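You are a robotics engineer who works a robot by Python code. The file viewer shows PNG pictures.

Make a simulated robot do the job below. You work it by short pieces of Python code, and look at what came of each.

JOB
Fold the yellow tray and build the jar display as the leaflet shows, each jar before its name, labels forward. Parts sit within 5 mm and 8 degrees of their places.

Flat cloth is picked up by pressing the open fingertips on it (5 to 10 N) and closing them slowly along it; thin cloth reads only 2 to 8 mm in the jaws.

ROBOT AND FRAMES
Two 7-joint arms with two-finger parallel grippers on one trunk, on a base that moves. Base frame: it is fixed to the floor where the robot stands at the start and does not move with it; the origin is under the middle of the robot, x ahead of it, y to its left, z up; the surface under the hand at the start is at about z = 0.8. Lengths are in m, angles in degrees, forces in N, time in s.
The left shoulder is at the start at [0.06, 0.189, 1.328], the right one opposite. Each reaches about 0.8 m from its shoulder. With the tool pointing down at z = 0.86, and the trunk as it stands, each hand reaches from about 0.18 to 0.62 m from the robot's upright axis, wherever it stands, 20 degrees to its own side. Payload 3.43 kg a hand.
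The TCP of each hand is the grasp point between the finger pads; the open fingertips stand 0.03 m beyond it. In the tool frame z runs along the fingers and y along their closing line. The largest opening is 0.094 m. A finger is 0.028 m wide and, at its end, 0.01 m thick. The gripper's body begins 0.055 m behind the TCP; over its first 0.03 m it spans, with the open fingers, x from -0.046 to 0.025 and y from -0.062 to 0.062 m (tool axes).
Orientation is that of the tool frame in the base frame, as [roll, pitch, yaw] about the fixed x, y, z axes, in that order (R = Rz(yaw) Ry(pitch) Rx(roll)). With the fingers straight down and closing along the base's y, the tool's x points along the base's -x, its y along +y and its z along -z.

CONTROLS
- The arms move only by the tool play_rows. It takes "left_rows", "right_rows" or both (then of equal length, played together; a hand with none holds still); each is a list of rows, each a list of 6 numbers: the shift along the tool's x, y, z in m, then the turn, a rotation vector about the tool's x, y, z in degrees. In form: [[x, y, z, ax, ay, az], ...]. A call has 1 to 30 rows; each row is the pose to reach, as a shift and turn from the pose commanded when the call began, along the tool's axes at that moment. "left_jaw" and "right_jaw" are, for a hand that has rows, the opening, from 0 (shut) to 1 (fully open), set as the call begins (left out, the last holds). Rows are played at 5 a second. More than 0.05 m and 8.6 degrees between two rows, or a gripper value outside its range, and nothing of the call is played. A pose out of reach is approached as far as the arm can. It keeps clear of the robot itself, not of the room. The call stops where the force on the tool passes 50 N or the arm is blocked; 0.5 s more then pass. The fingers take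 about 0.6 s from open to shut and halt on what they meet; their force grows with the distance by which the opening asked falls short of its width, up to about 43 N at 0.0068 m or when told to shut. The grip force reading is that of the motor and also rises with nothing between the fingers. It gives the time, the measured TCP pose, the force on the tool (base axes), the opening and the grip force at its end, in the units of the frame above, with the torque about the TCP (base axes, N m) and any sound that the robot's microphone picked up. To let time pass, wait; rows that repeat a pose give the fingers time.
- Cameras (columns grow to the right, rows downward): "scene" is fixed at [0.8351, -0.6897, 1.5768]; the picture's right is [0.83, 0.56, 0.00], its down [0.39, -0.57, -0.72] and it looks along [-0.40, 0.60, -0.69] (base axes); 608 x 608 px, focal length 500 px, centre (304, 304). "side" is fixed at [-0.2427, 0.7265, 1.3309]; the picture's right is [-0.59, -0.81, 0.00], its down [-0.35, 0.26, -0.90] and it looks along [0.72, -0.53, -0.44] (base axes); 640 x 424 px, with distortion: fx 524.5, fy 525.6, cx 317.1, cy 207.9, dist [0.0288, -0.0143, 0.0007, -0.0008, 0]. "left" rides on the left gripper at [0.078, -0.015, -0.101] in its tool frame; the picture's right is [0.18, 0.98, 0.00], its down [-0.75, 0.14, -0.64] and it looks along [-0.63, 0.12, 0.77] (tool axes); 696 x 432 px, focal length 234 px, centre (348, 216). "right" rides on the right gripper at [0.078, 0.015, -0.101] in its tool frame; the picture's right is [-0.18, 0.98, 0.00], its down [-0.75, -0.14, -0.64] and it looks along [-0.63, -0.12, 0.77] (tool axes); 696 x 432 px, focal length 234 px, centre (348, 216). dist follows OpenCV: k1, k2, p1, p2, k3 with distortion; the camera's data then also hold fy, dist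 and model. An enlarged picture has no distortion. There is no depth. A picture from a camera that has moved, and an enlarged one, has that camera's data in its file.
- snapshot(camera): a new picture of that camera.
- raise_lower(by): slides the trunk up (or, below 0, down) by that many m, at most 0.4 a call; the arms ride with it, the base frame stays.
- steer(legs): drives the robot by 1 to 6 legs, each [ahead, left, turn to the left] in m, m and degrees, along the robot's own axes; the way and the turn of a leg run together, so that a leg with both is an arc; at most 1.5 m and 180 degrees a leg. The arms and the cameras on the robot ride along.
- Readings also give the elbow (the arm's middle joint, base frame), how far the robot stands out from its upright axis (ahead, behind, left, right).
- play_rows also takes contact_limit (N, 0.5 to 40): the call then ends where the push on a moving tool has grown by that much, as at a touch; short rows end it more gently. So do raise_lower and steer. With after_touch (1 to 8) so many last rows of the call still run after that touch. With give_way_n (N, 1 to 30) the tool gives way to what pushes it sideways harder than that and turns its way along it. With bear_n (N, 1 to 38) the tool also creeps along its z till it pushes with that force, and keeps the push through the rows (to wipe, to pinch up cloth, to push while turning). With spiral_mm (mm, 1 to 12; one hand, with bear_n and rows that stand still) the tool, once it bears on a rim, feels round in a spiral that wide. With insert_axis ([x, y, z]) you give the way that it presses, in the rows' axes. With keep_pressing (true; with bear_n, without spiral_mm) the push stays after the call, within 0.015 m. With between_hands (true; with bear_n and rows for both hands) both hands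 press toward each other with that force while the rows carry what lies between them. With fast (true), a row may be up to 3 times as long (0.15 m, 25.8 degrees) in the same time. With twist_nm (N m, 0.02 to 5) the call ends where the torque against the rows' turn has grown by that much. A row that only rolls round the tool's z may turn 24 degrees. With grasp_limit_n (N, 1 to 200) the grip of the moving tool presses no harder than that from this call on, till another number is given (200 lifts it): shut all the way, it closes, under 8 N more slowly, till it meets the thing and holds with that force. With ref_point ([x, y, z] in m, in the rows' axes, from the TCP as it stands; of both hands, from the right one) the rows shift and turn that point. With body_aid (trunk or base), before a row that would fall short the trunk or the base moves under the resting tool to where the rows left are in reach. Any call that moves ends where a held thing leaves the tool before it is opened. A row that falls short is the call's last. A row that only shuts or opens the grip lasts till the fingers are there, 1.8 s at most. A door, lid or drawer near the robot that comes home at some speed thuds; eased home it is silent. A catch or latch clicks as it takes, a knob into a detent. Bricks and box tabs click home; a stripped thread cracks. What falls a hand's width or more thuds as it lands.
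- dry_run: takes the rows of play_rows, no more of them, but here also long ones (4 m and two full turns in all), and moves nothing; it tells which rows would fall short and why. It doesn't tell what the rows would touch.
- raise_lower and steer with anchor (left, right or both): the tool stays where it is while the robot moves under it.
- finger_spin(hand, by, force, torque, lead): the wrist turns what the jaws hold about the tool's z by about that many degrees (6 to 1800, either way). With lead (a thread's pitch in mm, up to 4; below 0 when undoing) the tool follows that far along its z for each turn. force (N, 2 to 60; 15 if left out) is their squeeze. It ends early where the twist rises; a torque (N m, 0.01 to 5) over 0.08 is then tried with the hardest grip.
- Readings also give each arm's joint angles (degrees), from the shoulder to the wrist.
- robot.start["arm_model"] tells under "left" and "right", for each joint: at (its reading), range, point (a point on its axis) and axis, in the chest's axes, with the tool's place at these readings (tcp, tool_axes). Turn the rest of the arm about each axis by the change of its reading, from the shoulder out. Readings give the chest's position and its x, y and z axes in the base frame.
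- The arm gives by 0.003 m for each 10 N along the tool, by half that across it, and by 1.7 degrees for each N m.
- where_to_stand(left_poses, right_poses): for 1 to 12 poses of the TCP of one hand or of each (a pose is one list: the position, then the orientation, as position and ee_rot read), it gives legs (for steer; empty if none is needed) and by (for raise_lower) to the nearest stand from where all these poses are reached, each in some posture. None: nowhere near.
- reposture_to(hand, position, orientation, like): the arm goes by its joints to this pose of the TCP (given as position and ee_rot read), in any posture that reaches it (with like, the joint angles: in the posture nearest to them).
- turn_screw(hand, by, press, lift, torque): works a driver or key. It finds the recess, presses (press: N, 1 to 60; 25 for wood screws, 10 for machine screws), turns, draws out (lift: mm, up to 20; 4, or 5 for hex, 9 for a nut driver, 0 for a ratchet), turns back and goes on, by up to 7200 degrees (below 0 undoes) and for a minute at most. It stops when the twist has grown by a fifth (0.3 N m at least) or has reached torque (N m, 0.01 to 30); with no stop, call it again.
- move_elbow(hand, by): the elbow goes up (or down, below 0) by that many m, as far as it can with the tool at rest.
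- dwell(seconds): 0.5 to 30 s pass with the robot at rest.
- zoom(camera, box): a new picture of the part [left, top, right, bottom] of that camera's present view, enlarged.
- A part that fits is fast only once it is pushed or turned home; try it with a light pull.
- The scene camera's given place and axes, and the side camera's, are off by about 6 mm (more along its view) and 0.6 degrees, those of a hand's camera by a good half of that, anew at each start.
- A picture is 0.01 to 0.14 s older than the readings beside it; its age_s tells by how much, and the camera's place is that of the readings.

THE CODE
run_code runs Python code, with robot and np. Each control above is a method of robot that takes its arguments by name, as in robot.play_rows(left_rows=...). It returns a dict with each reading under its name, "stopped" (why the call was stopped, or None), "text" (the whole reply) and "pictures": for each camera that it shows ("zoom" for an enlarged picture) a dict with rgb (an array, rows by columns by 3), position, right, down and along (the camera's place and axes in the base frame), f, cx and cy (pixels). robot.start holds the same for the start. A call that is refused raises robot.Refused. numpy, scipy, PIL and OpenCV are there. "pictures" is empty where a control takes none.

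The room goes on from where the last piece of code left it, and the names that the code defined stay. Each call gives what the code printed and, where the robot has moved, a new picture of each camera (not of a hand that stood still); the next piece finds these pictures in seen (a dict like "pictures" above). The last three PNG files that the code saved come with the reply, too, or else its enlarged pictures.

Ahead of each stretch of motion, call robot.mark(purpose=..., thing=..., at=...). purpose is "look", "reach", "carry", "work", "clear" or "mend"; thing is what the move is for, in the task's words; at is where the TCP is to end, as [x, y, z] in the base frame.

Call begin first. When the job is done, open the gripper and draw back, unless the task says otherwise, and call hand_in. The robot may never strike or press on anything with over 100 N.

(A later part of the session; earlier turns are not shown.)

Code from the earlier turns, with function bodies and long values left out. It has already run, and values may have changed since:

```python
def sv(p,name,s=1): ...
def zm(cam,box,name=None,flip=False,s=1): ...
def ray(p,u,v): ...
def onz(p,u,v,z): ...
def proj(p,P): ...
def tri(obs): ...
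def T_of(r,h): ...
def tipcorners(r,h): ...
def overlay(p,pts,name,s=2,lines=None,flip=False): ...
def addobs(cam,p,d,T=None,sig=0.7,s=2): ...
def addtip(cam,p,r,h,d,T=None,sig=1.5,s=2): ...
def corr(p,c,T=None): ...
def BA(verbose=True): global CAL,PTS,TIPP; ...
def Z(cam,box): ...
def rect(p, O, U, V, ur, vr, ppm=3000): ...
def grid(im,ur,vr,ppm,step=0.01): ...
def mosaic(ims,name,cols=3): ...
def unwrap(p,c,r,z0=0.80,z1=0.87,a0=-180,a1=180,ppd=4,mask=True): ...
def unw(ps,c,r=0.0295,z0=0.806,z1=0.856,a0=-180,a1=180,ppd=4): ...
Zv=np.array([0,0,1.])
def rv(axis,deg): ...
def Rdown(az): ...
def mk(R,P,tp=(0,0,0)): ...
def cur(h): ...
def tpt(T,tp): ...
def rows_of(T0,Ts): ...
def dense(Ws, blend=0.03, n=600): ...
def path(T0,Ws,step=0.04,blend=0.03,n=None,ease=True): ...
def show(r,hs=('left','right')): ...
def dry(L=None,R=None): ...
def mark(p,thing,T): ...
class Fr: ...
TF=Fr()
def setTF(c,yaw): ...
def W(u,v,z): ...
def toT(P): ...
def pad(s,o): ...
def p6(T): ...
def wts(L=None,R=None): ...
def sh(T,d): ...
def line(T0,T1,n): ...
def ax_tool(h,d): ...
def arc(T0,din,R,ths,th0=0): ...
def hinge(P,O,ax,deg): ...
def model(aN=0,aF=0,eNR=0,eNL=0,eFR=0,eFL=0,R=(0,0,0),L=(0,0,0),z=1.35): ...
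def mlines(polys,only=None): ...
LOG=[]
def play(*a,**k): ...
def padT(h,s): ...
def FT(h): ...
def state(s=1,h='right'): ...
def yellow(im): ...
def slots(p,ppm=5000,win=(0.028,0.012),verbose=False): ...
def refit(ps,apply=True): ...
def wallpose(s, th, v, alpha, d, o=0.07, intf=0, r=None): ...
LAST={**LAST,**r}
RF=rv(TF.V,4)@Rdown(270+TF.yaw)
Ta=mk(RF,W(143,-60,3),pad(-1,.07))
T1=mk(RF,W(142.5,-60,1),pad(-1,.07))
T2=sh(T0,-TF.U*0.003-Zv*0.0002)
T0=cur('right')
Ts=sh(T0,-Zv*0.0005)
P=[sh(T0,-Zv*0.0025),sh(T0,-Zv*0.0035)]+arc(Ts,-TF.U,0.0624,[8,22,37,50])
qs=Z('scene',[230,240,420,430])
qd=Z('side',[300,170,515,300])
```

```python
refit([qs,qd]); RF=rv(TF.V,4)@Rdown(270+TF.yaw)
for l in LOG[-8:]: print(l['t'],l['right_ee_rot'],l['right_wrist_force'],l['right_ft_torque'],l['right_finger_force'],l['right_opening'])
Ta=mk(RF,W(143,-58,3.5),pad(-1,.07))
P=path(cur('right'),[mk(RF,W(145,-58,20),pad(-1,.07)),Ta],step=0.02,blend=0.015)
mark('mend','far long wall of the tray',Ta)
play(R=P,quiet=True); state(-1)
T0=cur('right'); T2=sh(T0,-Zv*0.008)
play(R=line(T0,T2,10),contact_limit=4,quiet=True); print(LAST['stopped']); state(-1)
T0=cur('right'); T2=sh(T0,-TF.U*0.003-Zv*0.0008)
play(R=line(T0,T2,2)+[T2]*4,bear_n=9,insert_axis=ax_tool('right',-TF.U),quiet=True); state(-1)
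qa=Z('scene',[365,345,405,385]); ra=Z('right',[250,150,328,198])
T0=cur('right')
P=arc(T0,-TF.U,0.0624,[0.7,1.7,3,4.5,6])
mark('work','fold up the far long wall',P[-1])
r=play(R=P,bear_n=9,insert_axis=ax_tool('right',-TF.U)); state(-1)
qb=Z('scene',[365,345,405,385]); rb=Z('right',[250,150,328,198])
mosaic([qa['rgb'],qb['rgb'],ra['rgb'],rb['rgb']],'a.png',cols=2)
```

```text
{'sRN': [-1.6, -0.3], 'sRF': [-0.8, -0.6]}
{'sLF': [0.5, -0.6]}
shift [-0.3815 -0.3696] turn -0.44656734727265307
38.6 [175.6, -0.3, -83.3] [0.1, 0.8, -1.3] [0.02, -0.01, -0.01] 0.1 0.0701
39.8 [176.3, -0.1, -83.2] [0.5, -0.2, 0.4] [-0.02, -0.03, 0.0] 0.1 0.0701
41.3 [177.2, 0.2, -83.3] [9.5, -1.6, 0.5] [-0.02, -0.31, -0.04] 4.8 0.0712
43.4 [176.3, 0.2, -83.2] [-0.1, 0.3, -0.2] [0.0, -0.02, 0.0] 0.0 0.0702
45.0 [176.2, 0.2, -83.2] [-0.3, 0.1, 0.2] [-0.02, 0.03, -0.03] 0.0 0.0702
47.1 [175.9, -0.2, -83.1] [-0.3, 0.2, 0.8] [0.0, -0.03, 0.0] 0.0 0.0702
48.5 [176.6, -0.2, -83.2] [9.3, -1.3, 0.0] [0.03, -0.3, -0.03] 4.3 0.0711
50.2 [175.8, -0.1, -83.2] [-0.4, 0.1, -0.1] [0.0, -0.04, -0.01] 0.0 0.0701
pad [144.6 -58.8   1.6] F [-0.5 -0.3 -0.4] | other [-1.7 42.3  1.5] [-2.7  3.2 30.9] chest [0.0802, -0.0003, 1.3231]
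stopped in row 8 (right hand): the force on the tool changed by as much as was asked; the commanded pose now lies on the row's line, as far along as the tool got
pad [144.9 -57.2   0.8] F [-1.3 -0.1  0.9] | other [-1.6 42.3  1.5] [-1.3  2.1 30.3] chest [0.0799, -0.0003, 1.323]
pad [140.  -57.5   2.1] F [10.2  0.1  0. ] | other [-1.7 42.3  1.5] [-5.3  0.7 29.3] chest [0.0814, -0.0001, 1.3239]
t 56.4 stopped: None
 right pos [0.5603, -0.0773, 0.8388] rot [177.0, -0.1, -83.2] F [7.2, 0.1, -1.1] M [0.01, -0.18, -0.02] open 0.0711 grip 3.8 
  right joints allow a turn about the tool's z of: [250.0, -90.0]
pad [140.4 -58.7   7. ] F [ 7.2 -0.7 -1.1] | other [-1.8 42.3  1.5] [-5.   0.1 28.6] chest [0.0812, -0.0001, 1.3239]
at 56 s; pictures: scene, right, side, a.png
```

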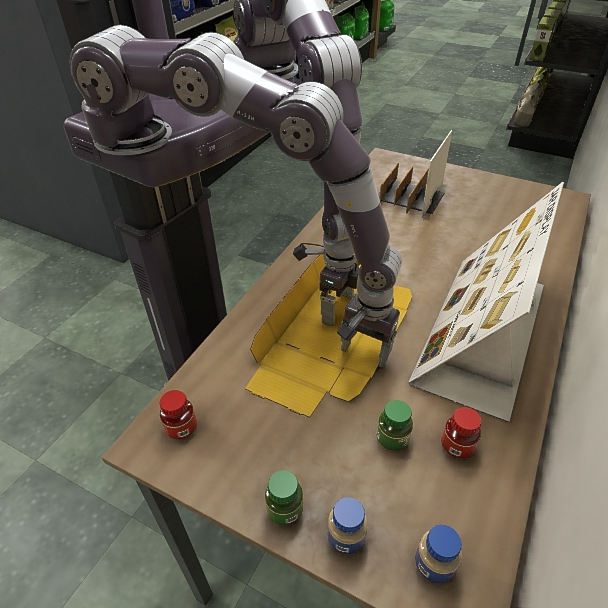

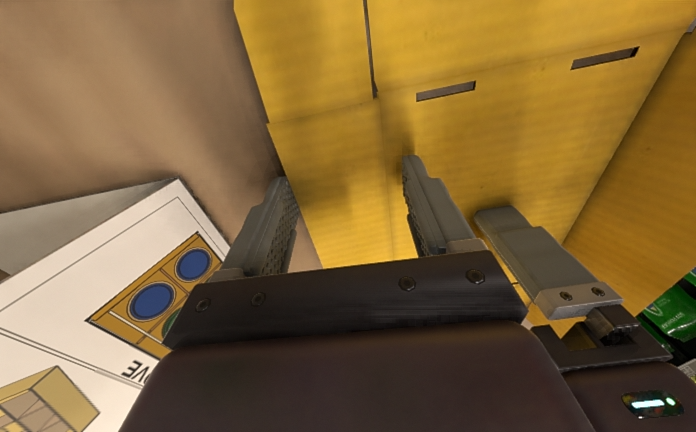

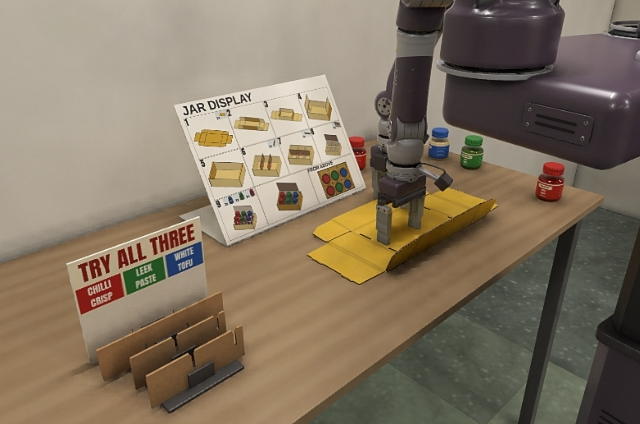

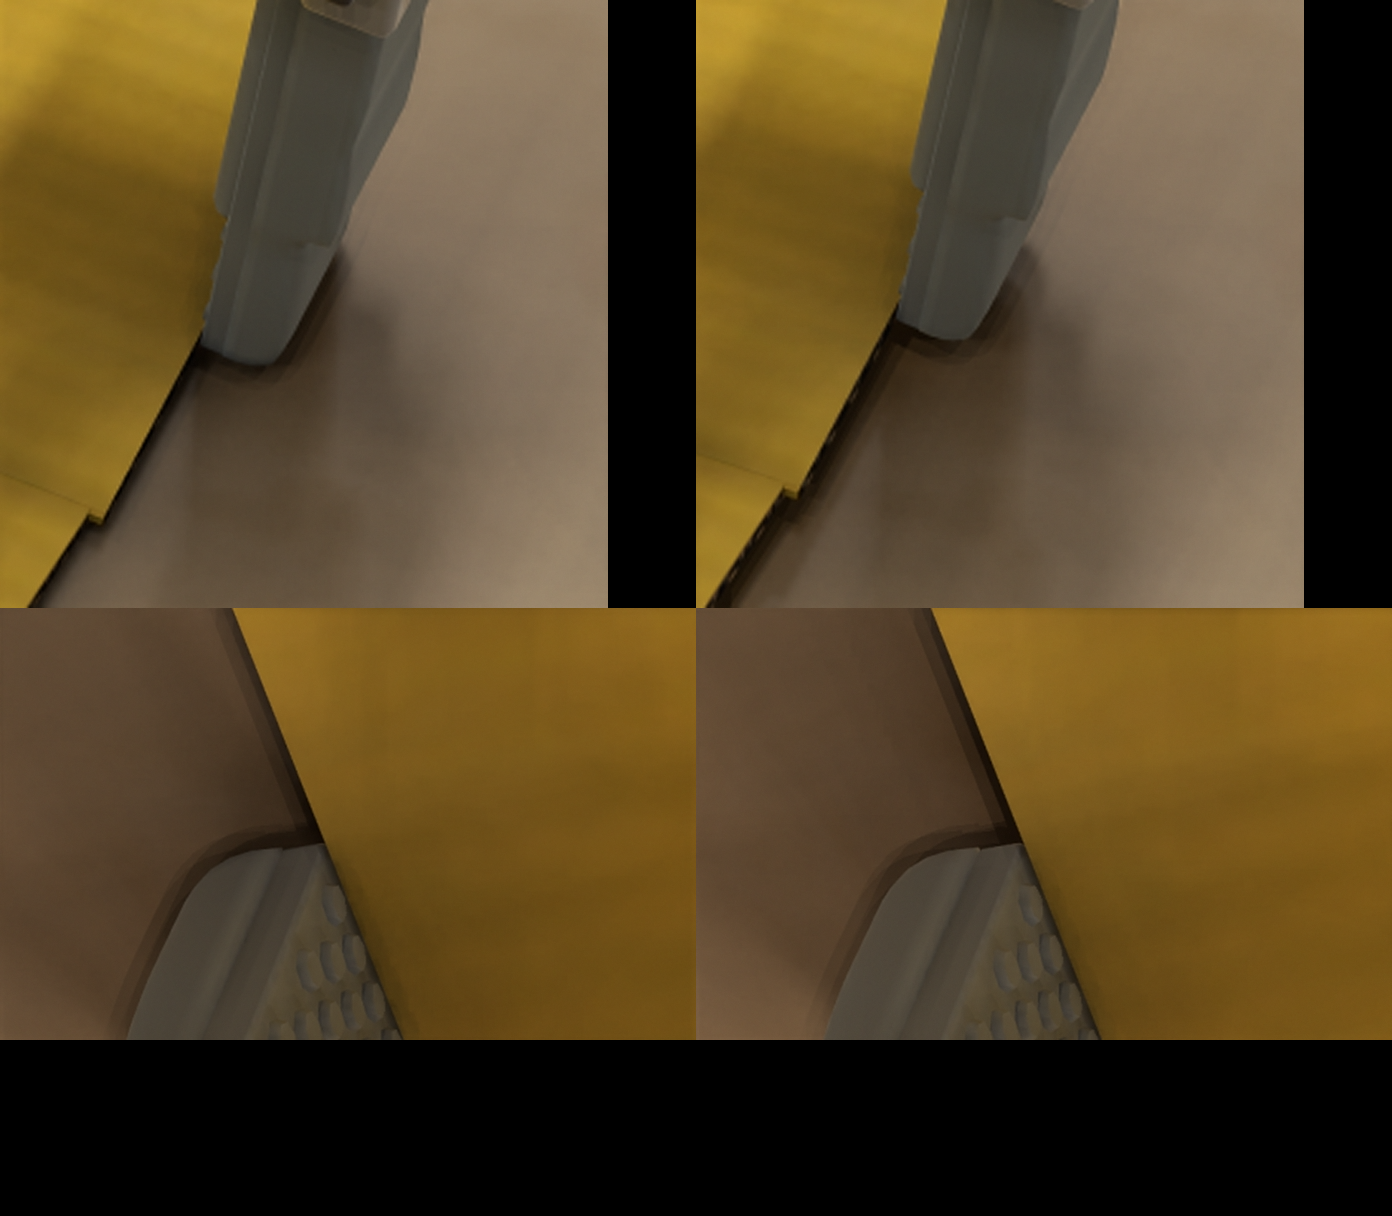

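```python
T0=cur('right')
P=arc(T0,-TF.U,0.0624,[5.5,5.5,6,7.5,9.5,11.5,13.5,15.5,17.5,19.5,21.5,23.5],th0=5.5)
mark('work','fold up the far long wall',P[-1])
r=play(R=P,bear_n=13,insert_axis=ax_tool('right',-TF.U)); state(-1)
qc=Z('scene',[360,335,400,375]); rc=Z('right',[250,150,328,198])
mosaic([qb['rgb'],qc['rgb'],rb['rgb'],rc['rgb']],'a.png',cols=2)
qs=Z('scene',[230,240,420,430]); qd=Z('side',[300,170,515,300]); refit([qs,qd],apply=False)
overlay(qs,None,'b.png',lines=mlines(model(aN=71,aF=23,z=2.7)))
```

```text
t 59.2 stopped: None
 right pos [0.5221, -0.0815, 0.8582] rot [176.2, -0.1, -83.2] F [-0.1, 0.1, -0.7] M [-0.02, -0.01, -0.02] open 0.07 grip 0.0 
  right joints allow a turn about the tool's z of: [100.0, -90.0]
pad [101.  -58.6  25.9] F [-0.1  0.1 -0.7] | other [-2.  42.3  1.5] [-4.4 -0.1 31.6] chest [0.0786, -0.0006, 1.3235]
{'sRN': [-2.1, 0.1], 'sRF': [-1.2, -0.0]}
{'sLF': [0.3, -0.2]}
shift [-0.7034  0.0471] turn -0.4918879950636298
at 59 s; pictures: scene, right, side, a.png, b.png
```

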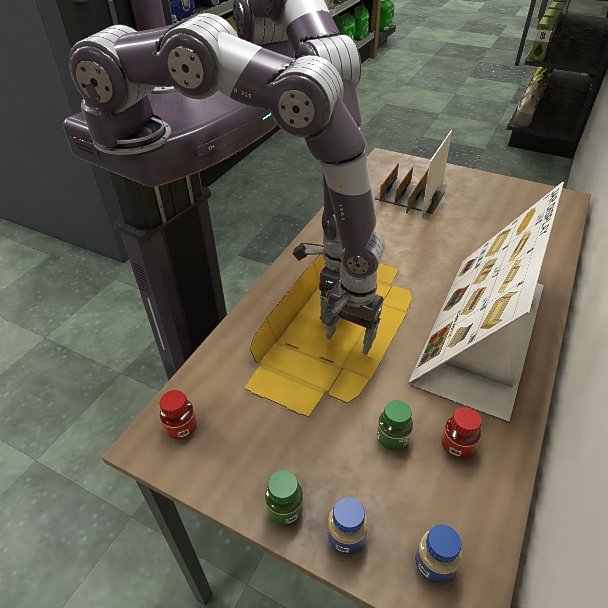

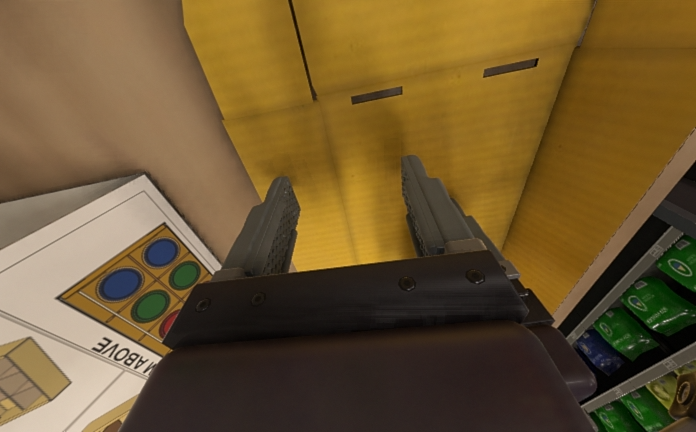

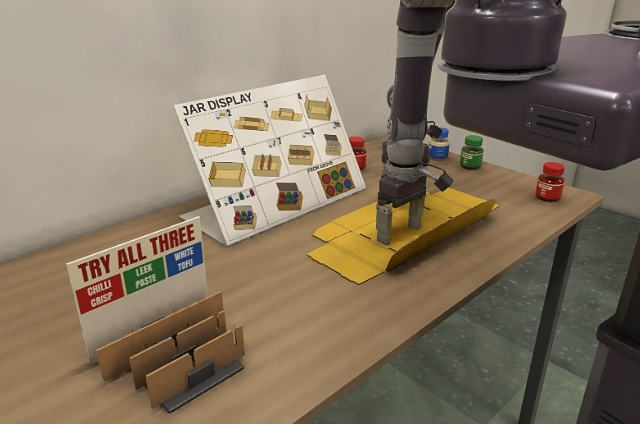

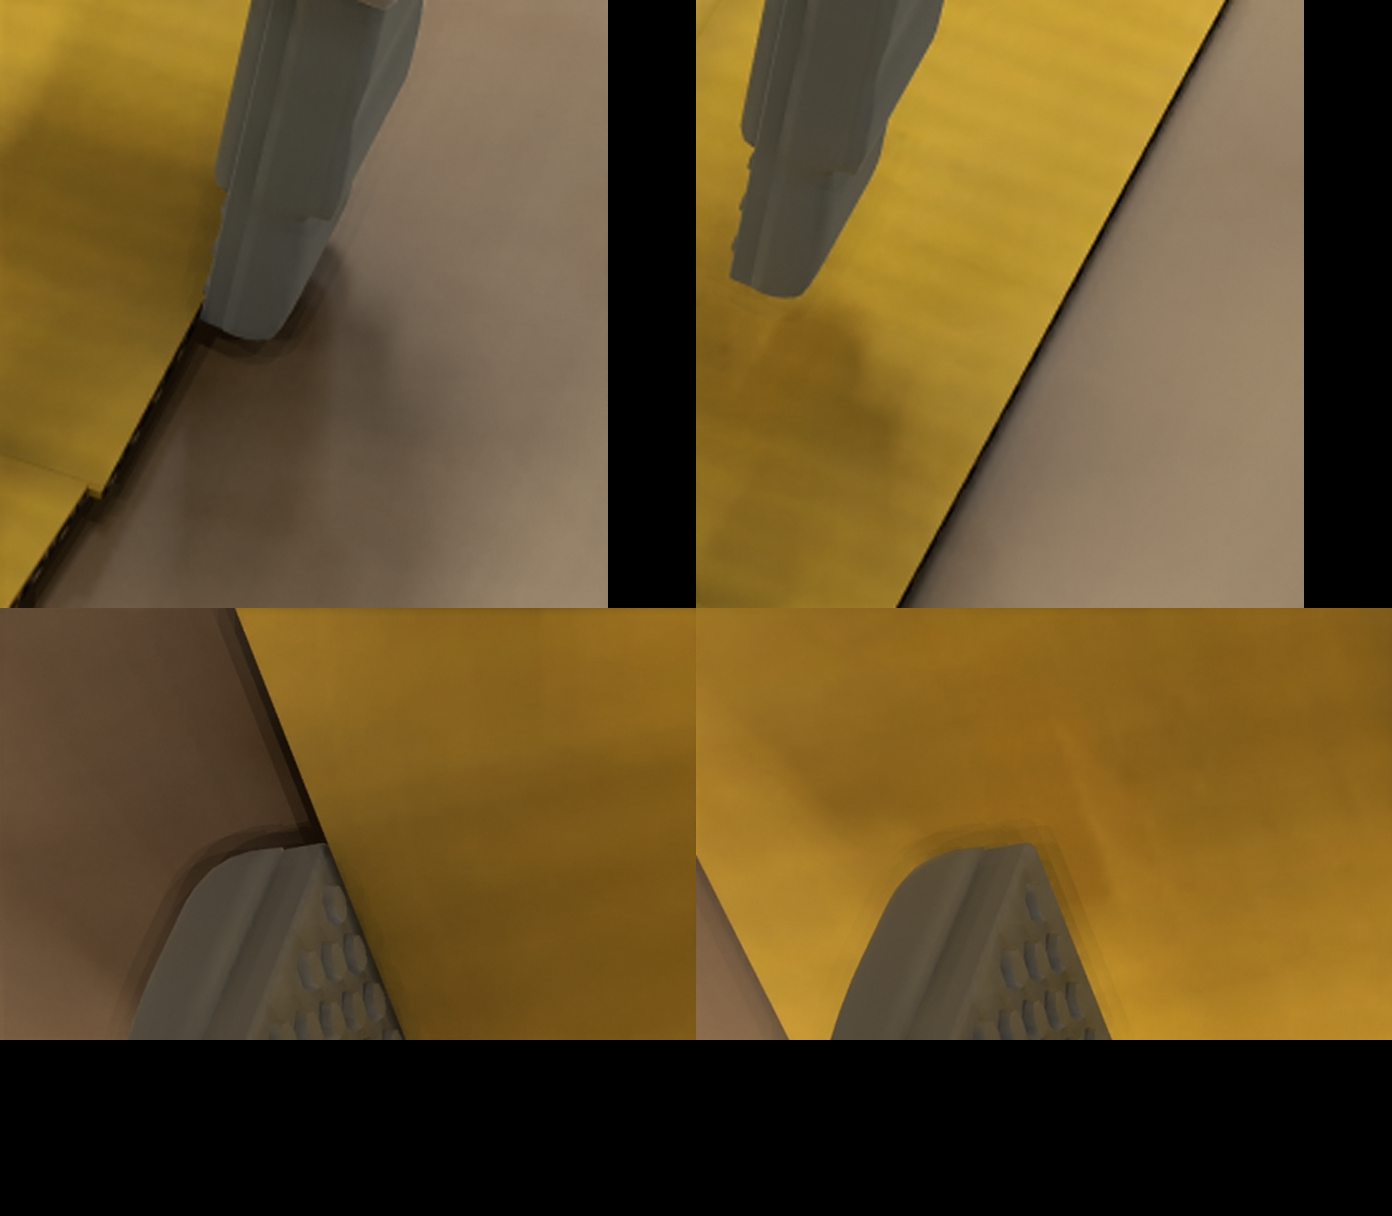

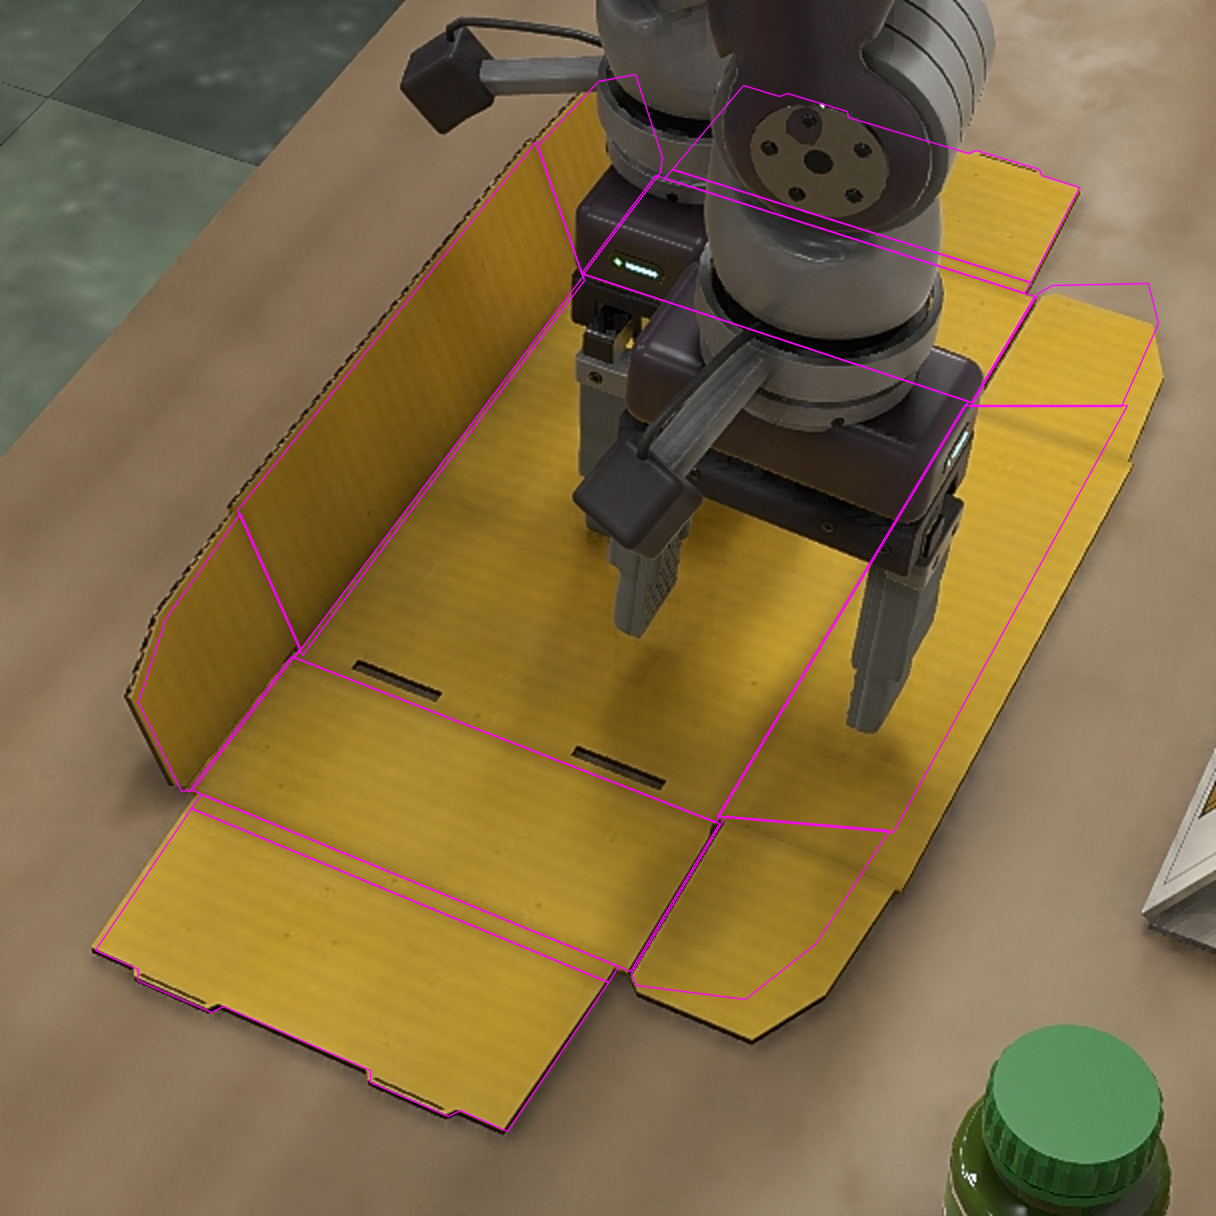

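```python
refit([qs,qd])
ur=(-.2,.2);vr=(0.06,0.16)
a=grid(rect(qd,W(0,0,2.7),-TF.V,TF.U,ur,vr,3500),ur,vr,3500); b=grid(rect(qs,W(0,0,2.7),-TF.V,TF.U,ur,vr,3500),ur,vr,3500)
mosaic([a,b],'a.png',cols=1)
ql=Z('left',[0,150,260,310]); overlay(ql,None,'b.png',lines=mlines(model(aN=71,aF=0,z=2.7)))
print(LAST['right_joint angles'],LAST['left_joint angles'])
for l in LOG[-5:]: print(l['t'],l['right_joint angles'],l['right_position'],l['chest position'])
```

```text
{'sRN': [-2.1, 0.1], 'sRF': [-1.2, -0.0]}
{'sLF': [0.3, -0.2]}
shift [-0.7034  0.0471] turn -0.4918879950636298
[-15.6, 78.1, 13.7, 74.3, 1.5, 17.7, -82.8] [-30.3, 66.0, 43.5, 63.9, -0.3, 6.5, 36.4]
51.7 [-14.7, 89.6, 6.6, 59.8, 0.9, 28.3, -82.9] [0.5656, -0.0768, 0.8341] [0.0802, -0.0003, 1.3231]
53.7 [-14.7, 90.2, 6.5, 59.2, 0.9, 28.3, -83.0] [0.5658, -0.0753, 0.8332] [0.0799, -0.0003, 1.323]
55.1 [-14.9, 88.0, 8.3, 62.1, 0.8, 24.5, -82.6] [0.5597, -0.0761, 0.8339] [0.0814, -0.0001, 1.3239]
56.4 [-14.9, 86.8, 8.6, 63.1, 0.8, 24.6, -82.7] [0.5603, -0.0773, 0.8388] [0.0812, -0.0001, 1.3239]
59.2 [-15.6, 78.1, 13.7, 74.3, 1.5, 17.7, -82.8] [0.5221, -0.0815, 0.8582] [0.0786, -0.0006, 1.3235]
at 59 s; pictures: a.png, b.png
```

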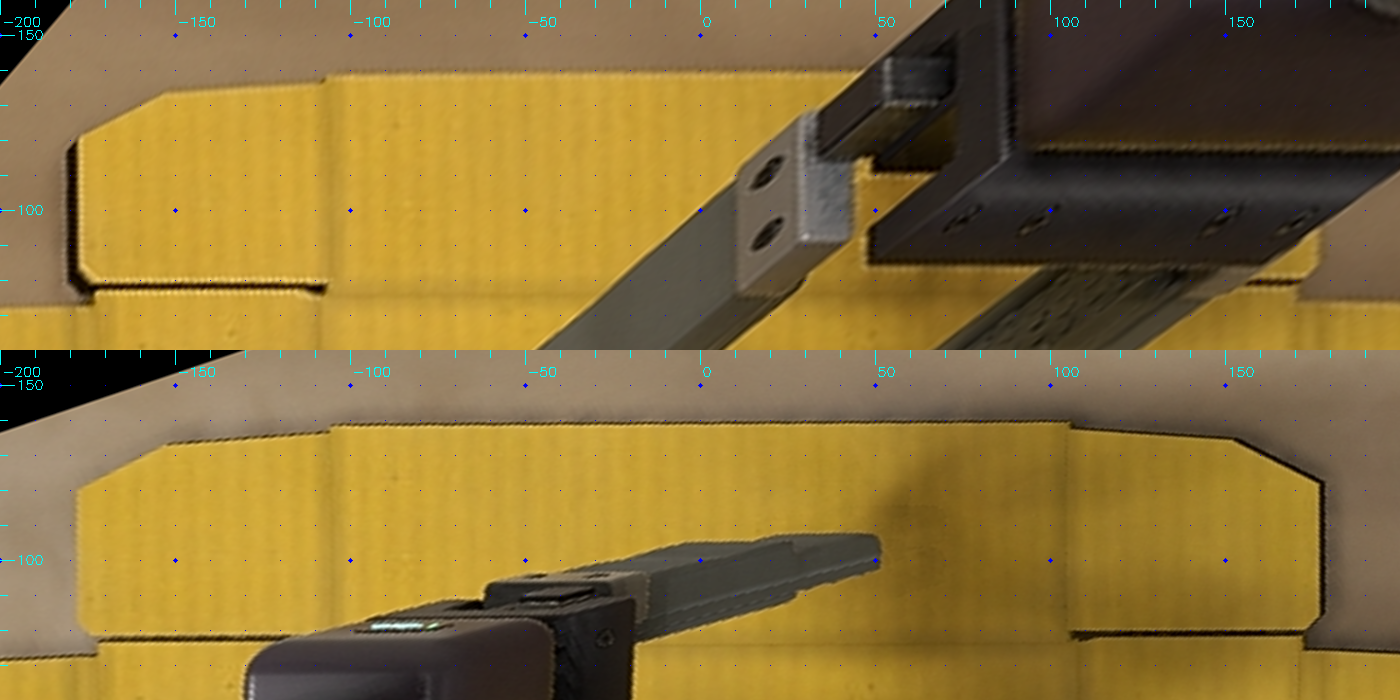

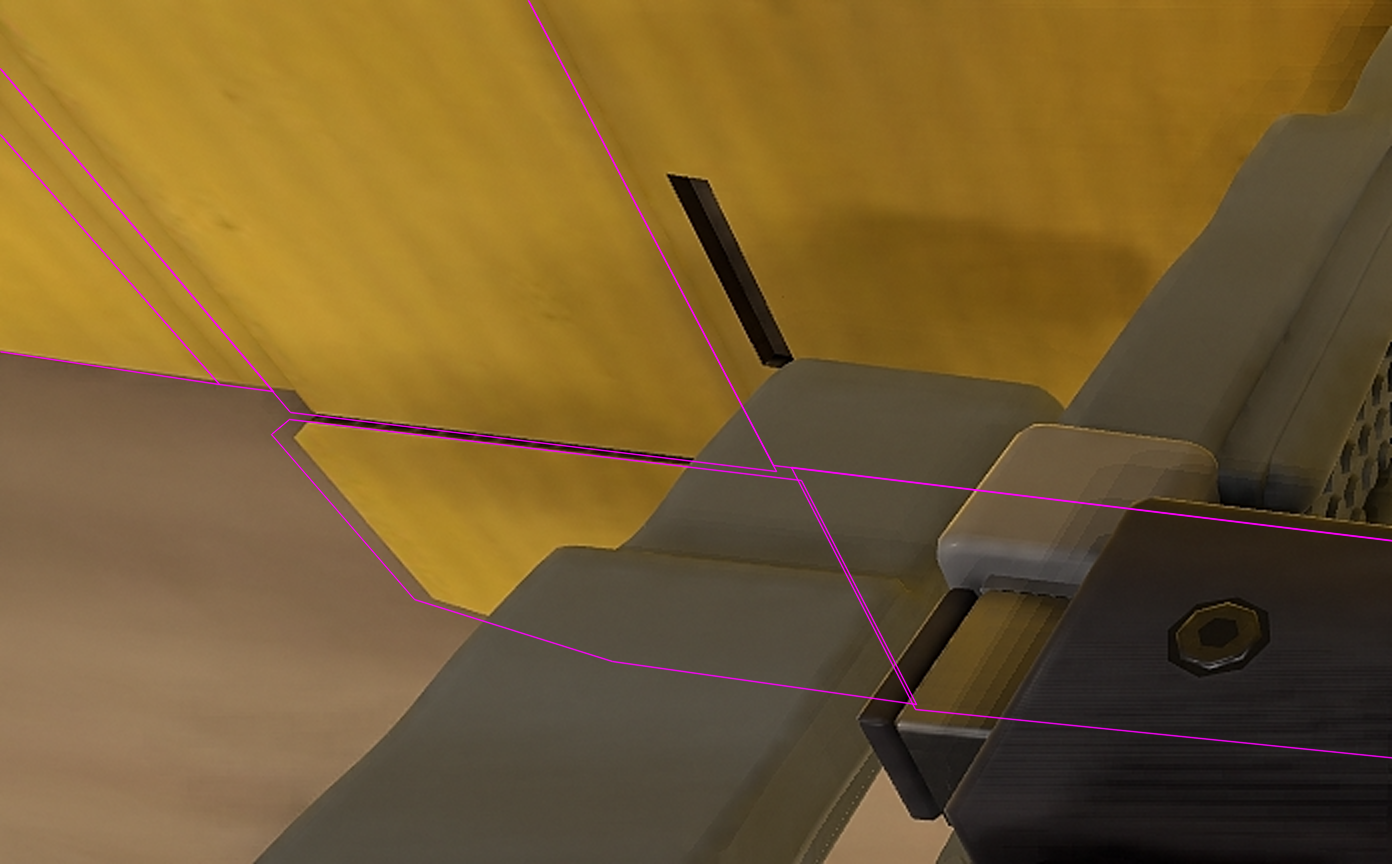

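```python
RF=rv(TF.V,3.0)@Rdown(270+TF.yaw); o=0.094
Ta=mk(RF,W(143,-58,4),pad(-1,o))
P=path(cur('right'),[mk(RF,W(144,-58,18),pad(-1,o)),Ta],step=0.02,blend=0.012)
mark('mend','far long wall of the tray',Ta)
play(R=P,rj=o,quiet=True); state(-1)
T0=cur('right'); T2=sh(T0,-Zv*0.008)
play(R=line(T0,T2,10),contact_limit=4,quiet=True); print(LAST['stopped']); state(-1)
T0=cur('right'); T2=sh(T0,-TF.U*0.003-Zv*0.0015)
play(R=line(T0,T2,2)+[T2]*5,bear_n=8,insert_axis=ax_tool('right',-TF.U)); state(-1)
qa=Z('scene',[365,345,405,385]); ra=Z('right',[232,155,310,203])
mosaic([qa['rgb'],ra['rgb']],'a.png',cols=2)
```

```text
pad [144.3 -56.3   3. ] F [ 0.2  0.2 -0.5] | other [-1.6 42.3  1.5] [-4.4  1.4 30.7] chest [0.0788, -0.0006, 1.3235]
stopped in row 8 (right hand): the force on the tool changed by as much as was asked; the commanded pose now lies on the row's line, as far along as the tool got
pad [143.8 -57.8   0.6] F [ 0.3 -0.5 -0.1] | other [-1.6 42.3  1.5] [-4.   1.2 30.3] chest [0.0787, -0.0006, 1.3235]
t 64.0 stopped: None
 right pos [0.5466, -0.0793, 0.8327] rot [177.6, 0.1, -84.4] F [8.4, -2.0, -0.1] M [-0.03, -0.23, -0.06] open 0.0943 grip 0.2 
  right joints allow a turn about the tool's z of: [250.0, -90.0]
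pad [139.7 -58.7   0.8] F [ 8.1 -2.9 -0.1] | other [-1.7 42.3  1.5] [-5.4  0.1 28.5] chest [0.081, -0.0011, 1.3235]
at 64 s; pictures: scene, right, side, a.png
```

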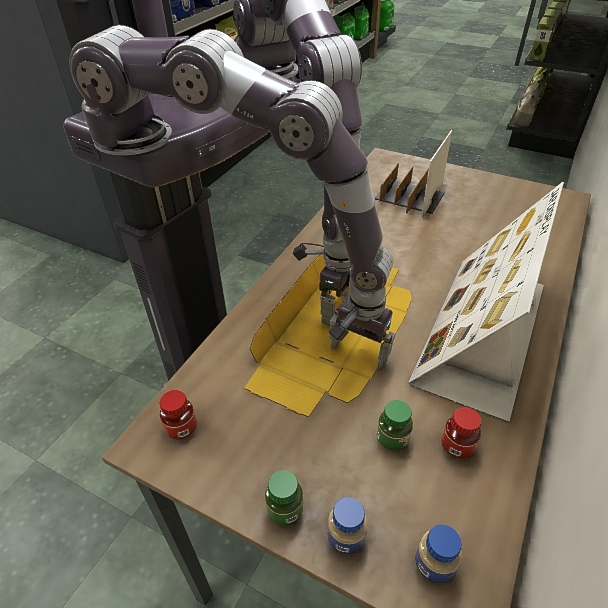

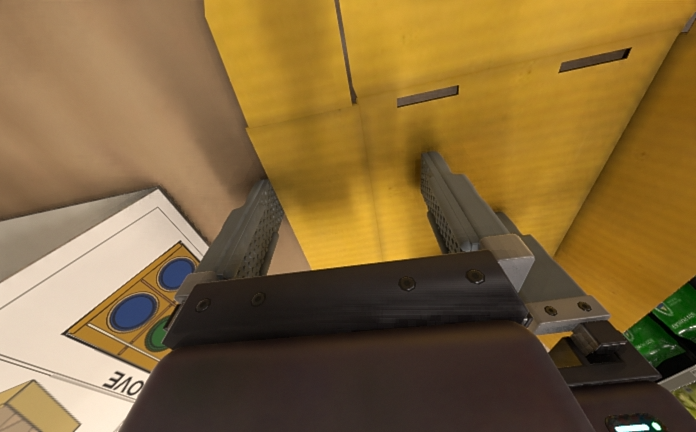

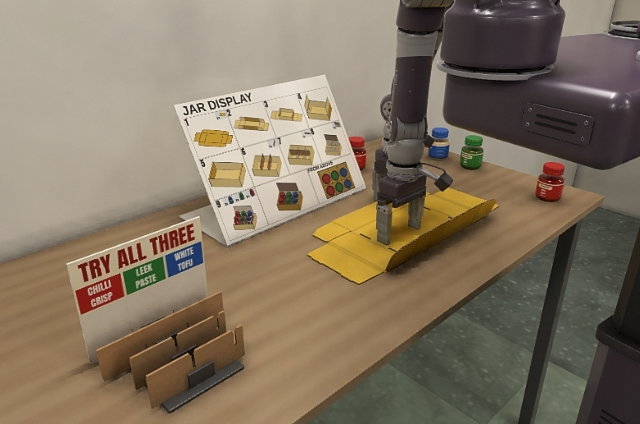

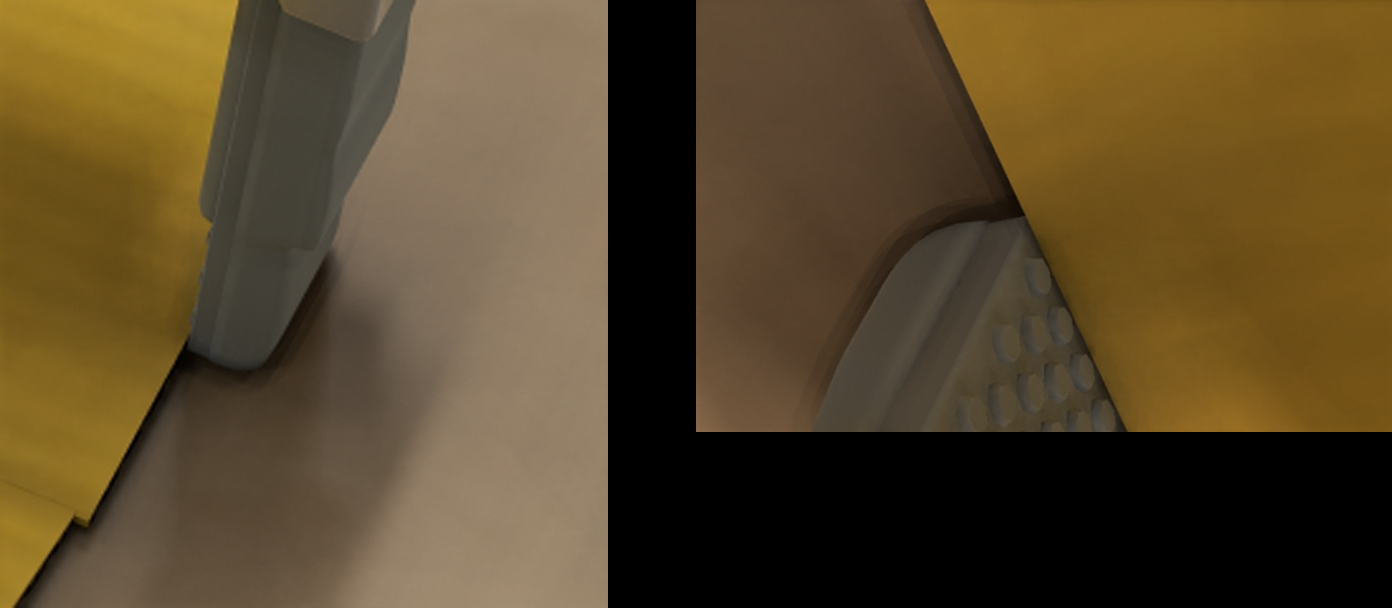

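```python
T0=cur('right')
mark('mend','far long wall of the tray',T0)
play(R=[sh(T0,-Zv*d) for d in(0.002,0.004,0.005,0.005)]); state(-1)
qb=Z('scene',[365,345,405,385]); rb=Z('right',[232,155,310,203])
mosaic([qa['rgb'],qb['rgb'],ra['rgb'],rb['rgb']],'a.png',cols=2)
```

```text
t 64.9 stopped: None
 right pos [0.5477, -0.0793, 0.8326] rot [178.5, 0.2, -84.2] F [3.0, -1.8, 13.8] M [-0.09, -0.61, -0.01] open 0.0943 grip 0.1 
  right joints allow a turn about the tool's z of: [250.0, -90.0]
pad [141.3 -58.6   1.4] F [ 2.8 -2.1 13.8] | other [-1.6 42.3  1.5] [-3.   0.5 30.6] chest [0.0782, -0.0003, 1.3235]
at 65 s; pictures: scene, side, a.png
```

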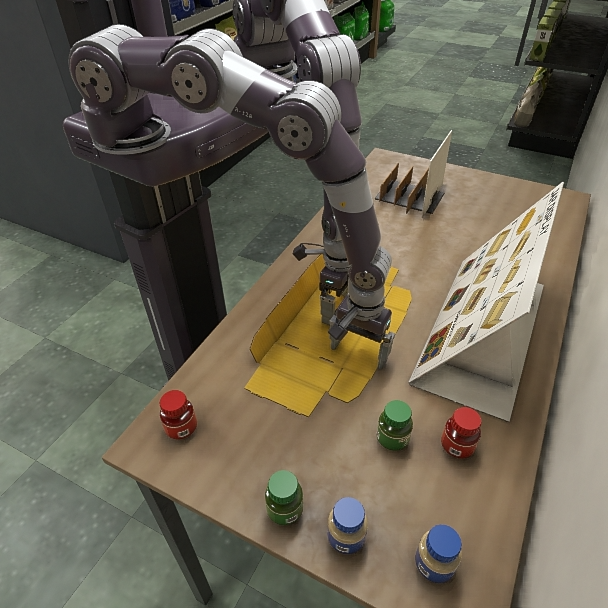

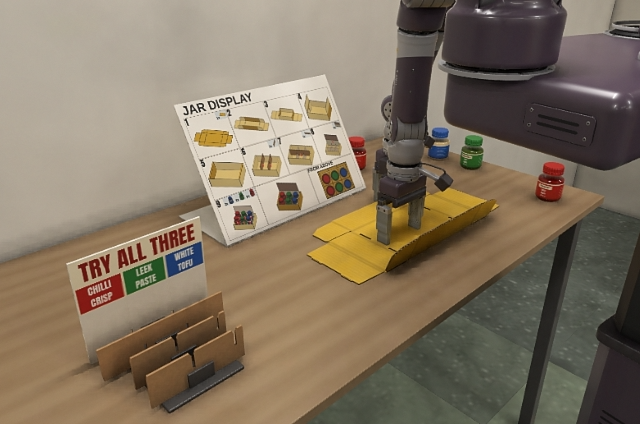

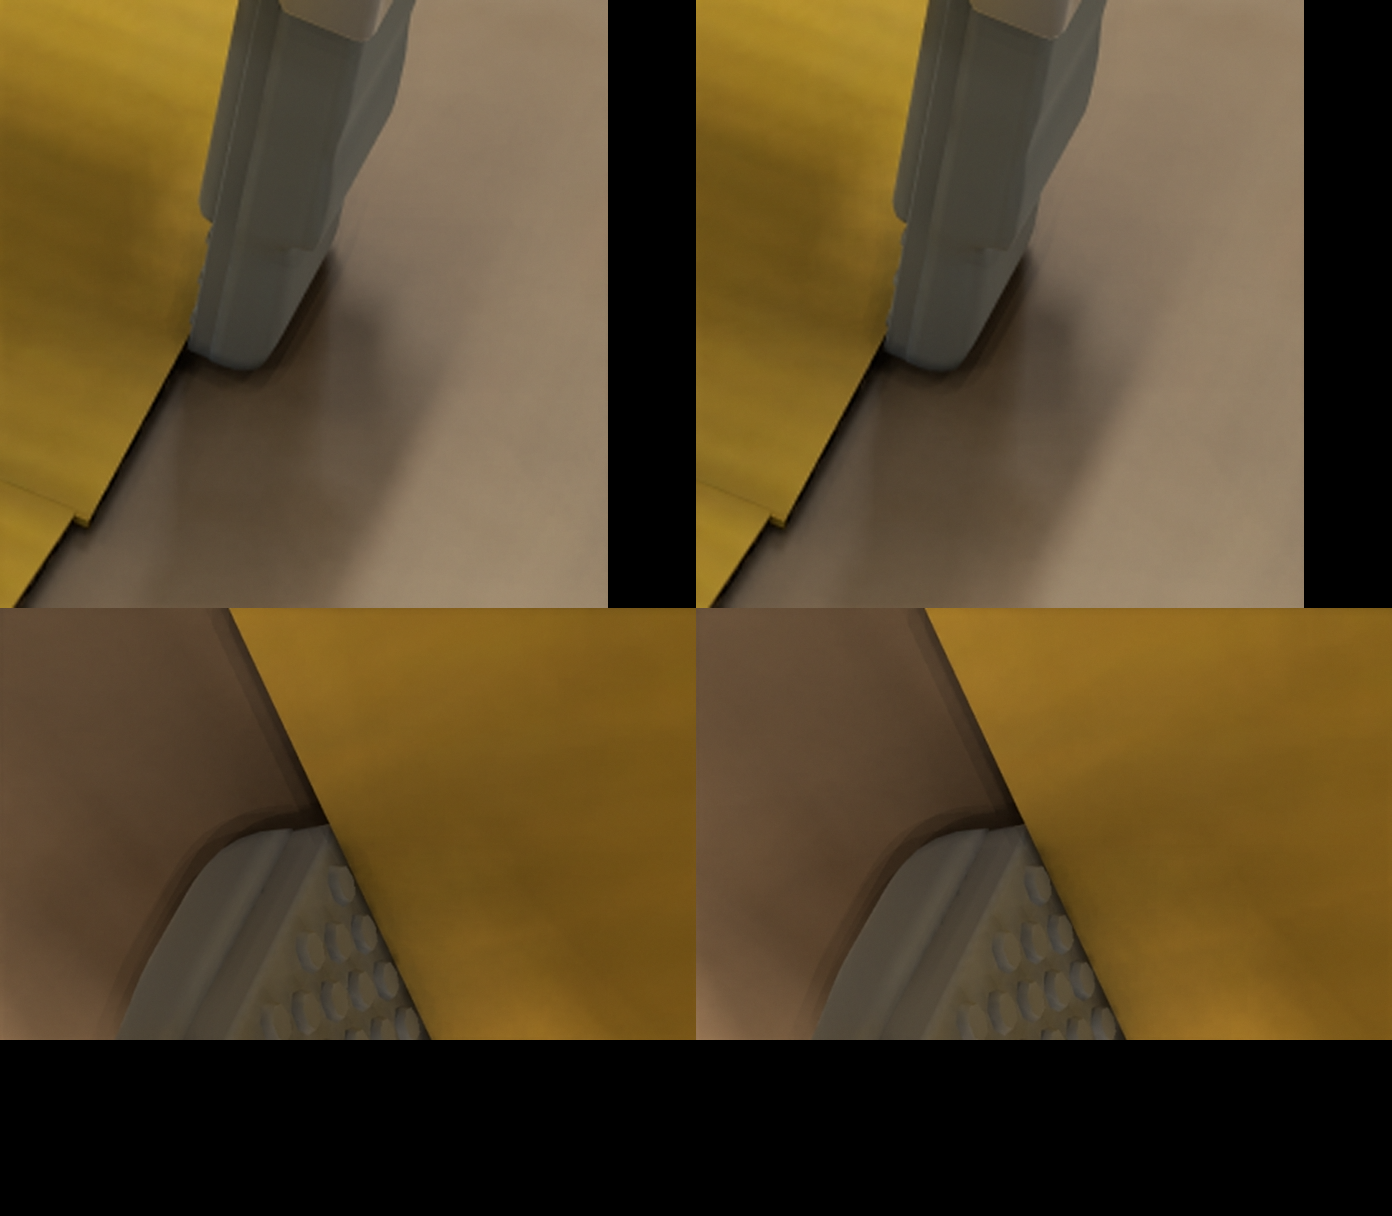

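```python
T0=cur('right'); Ts=sh(T0,Zv*0.005)
P=[sh(T0,Zv*0.003),Ts]+arc(Ts,-TF.U,0.0624,[2,5.5,10,14])
mark('work','fold up the far long wall',P[-1])
play(R=P); state(-1)
qc=Z('scene',[365,341,405,381]); rc=Z('right',[232,155,310,203])
mosaic([qb['rgb'],qc['rgb'],rb['rgb'],rc['rgb']],'a.png',cols=2)
```

```text
t 66.4 stopped: None
 right pos [0.5441, -0.0786, 0.8465] rot [177.7, 0.2, -84.2] F [9.1, -1.1, -0.8] M [-0.08, -0.2, 0.01] open 0.0943 grip 0.1 
  right joints allow a turn about the tool's z of: [250.0, -90.0]
pad [137.3 -57.6  14.6] F [ 8.9 -2.  -0.8] | other [-1.7 42.3  1.5] [-5.6  0.4 27.8] chest [0.0817, -0.0008, 1.3241]
at 66 s; pictures: scene, right, side, a.png
```

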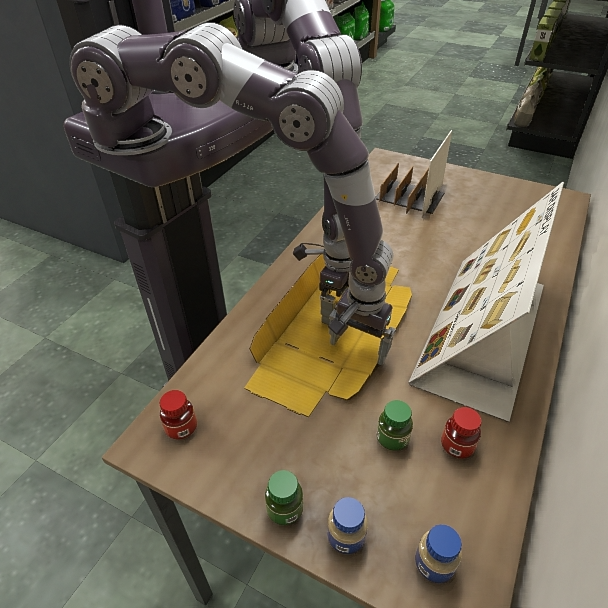

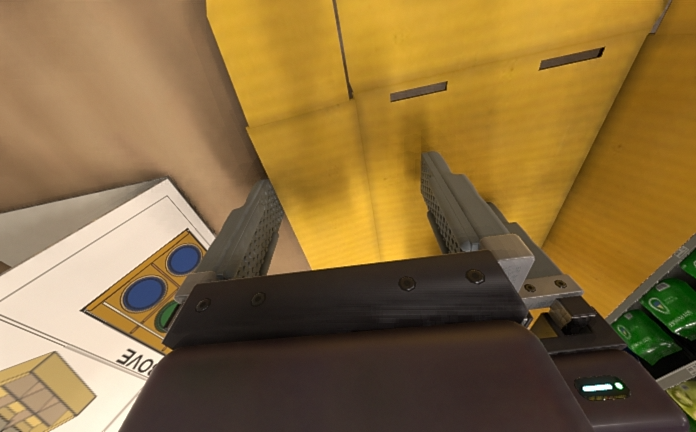

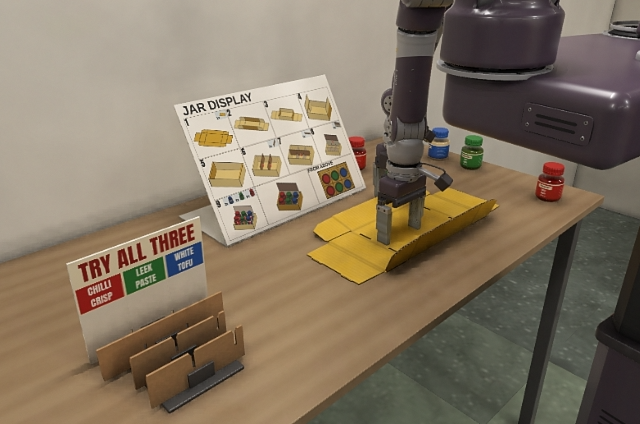

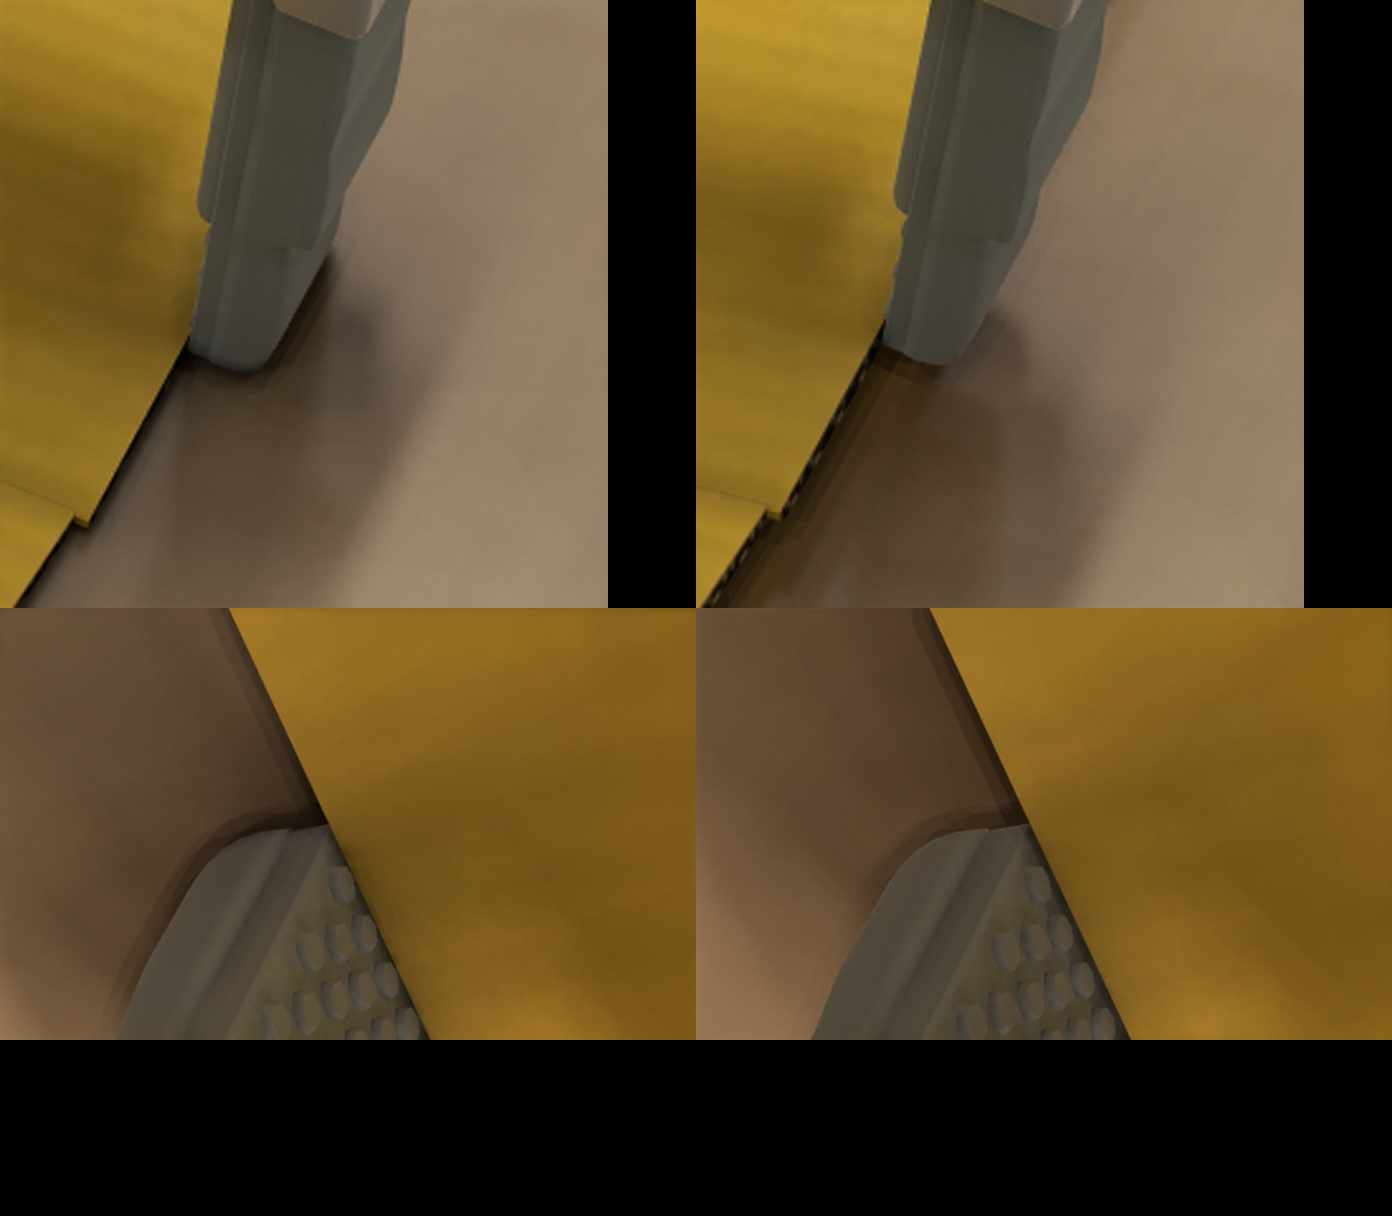

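```python
T0=cur('right')
P=arc(T0,-TF.U,0.0624,[16,21,27,33,39,44],th0=13)
mark('work','fold up the far long wall',P[-1])
play(R=P); state(-1)
qd2=Z('scene',[350,325,390,365]); rd=Z('right',[232,155,310,203])
mosaic([qc['rgb'],qd2['rgb'],rc['rgb'],rd['rgb']],'a.png',cols=2)
qs=Z('scene',[230,240,420,430]); qd=Z('side',[300,170,515,300]); refit([qs,qd],apply=False)
overlay(qs,None,'b.png',lines=mlines(model(aN=71,aF=43,z=2.7)))
```

```text
t 68.1 stopped: None
 right pos [0.5237, -0.0797, 0.8756] rot [176.9, 0.1, -84.2] F [-0.3, 0.1, 0.4] M [0.01, 0.01, -0.02] open 0.0943 grip 0.0 
  right joints allow a turn about the tool's z of: [100.0, -90.0]
pad [116.5 -56.6  43.1] F [-0.3  0.1  0.4] | other [-1.7 42.3  1.5] [-3.8  0.3 30. ] chest [0.0803, 0.0, 1.3235]
{'sRN': [-0.6, -0.4], 'sRF': [0.1, 0.1]}
{'sLF': [0.0, -0.0]}
shift [-0.1596 -0.1216] turn -0.019649432169372198
at 68 s; pictures: scene, right, side, a.png, b.png
```

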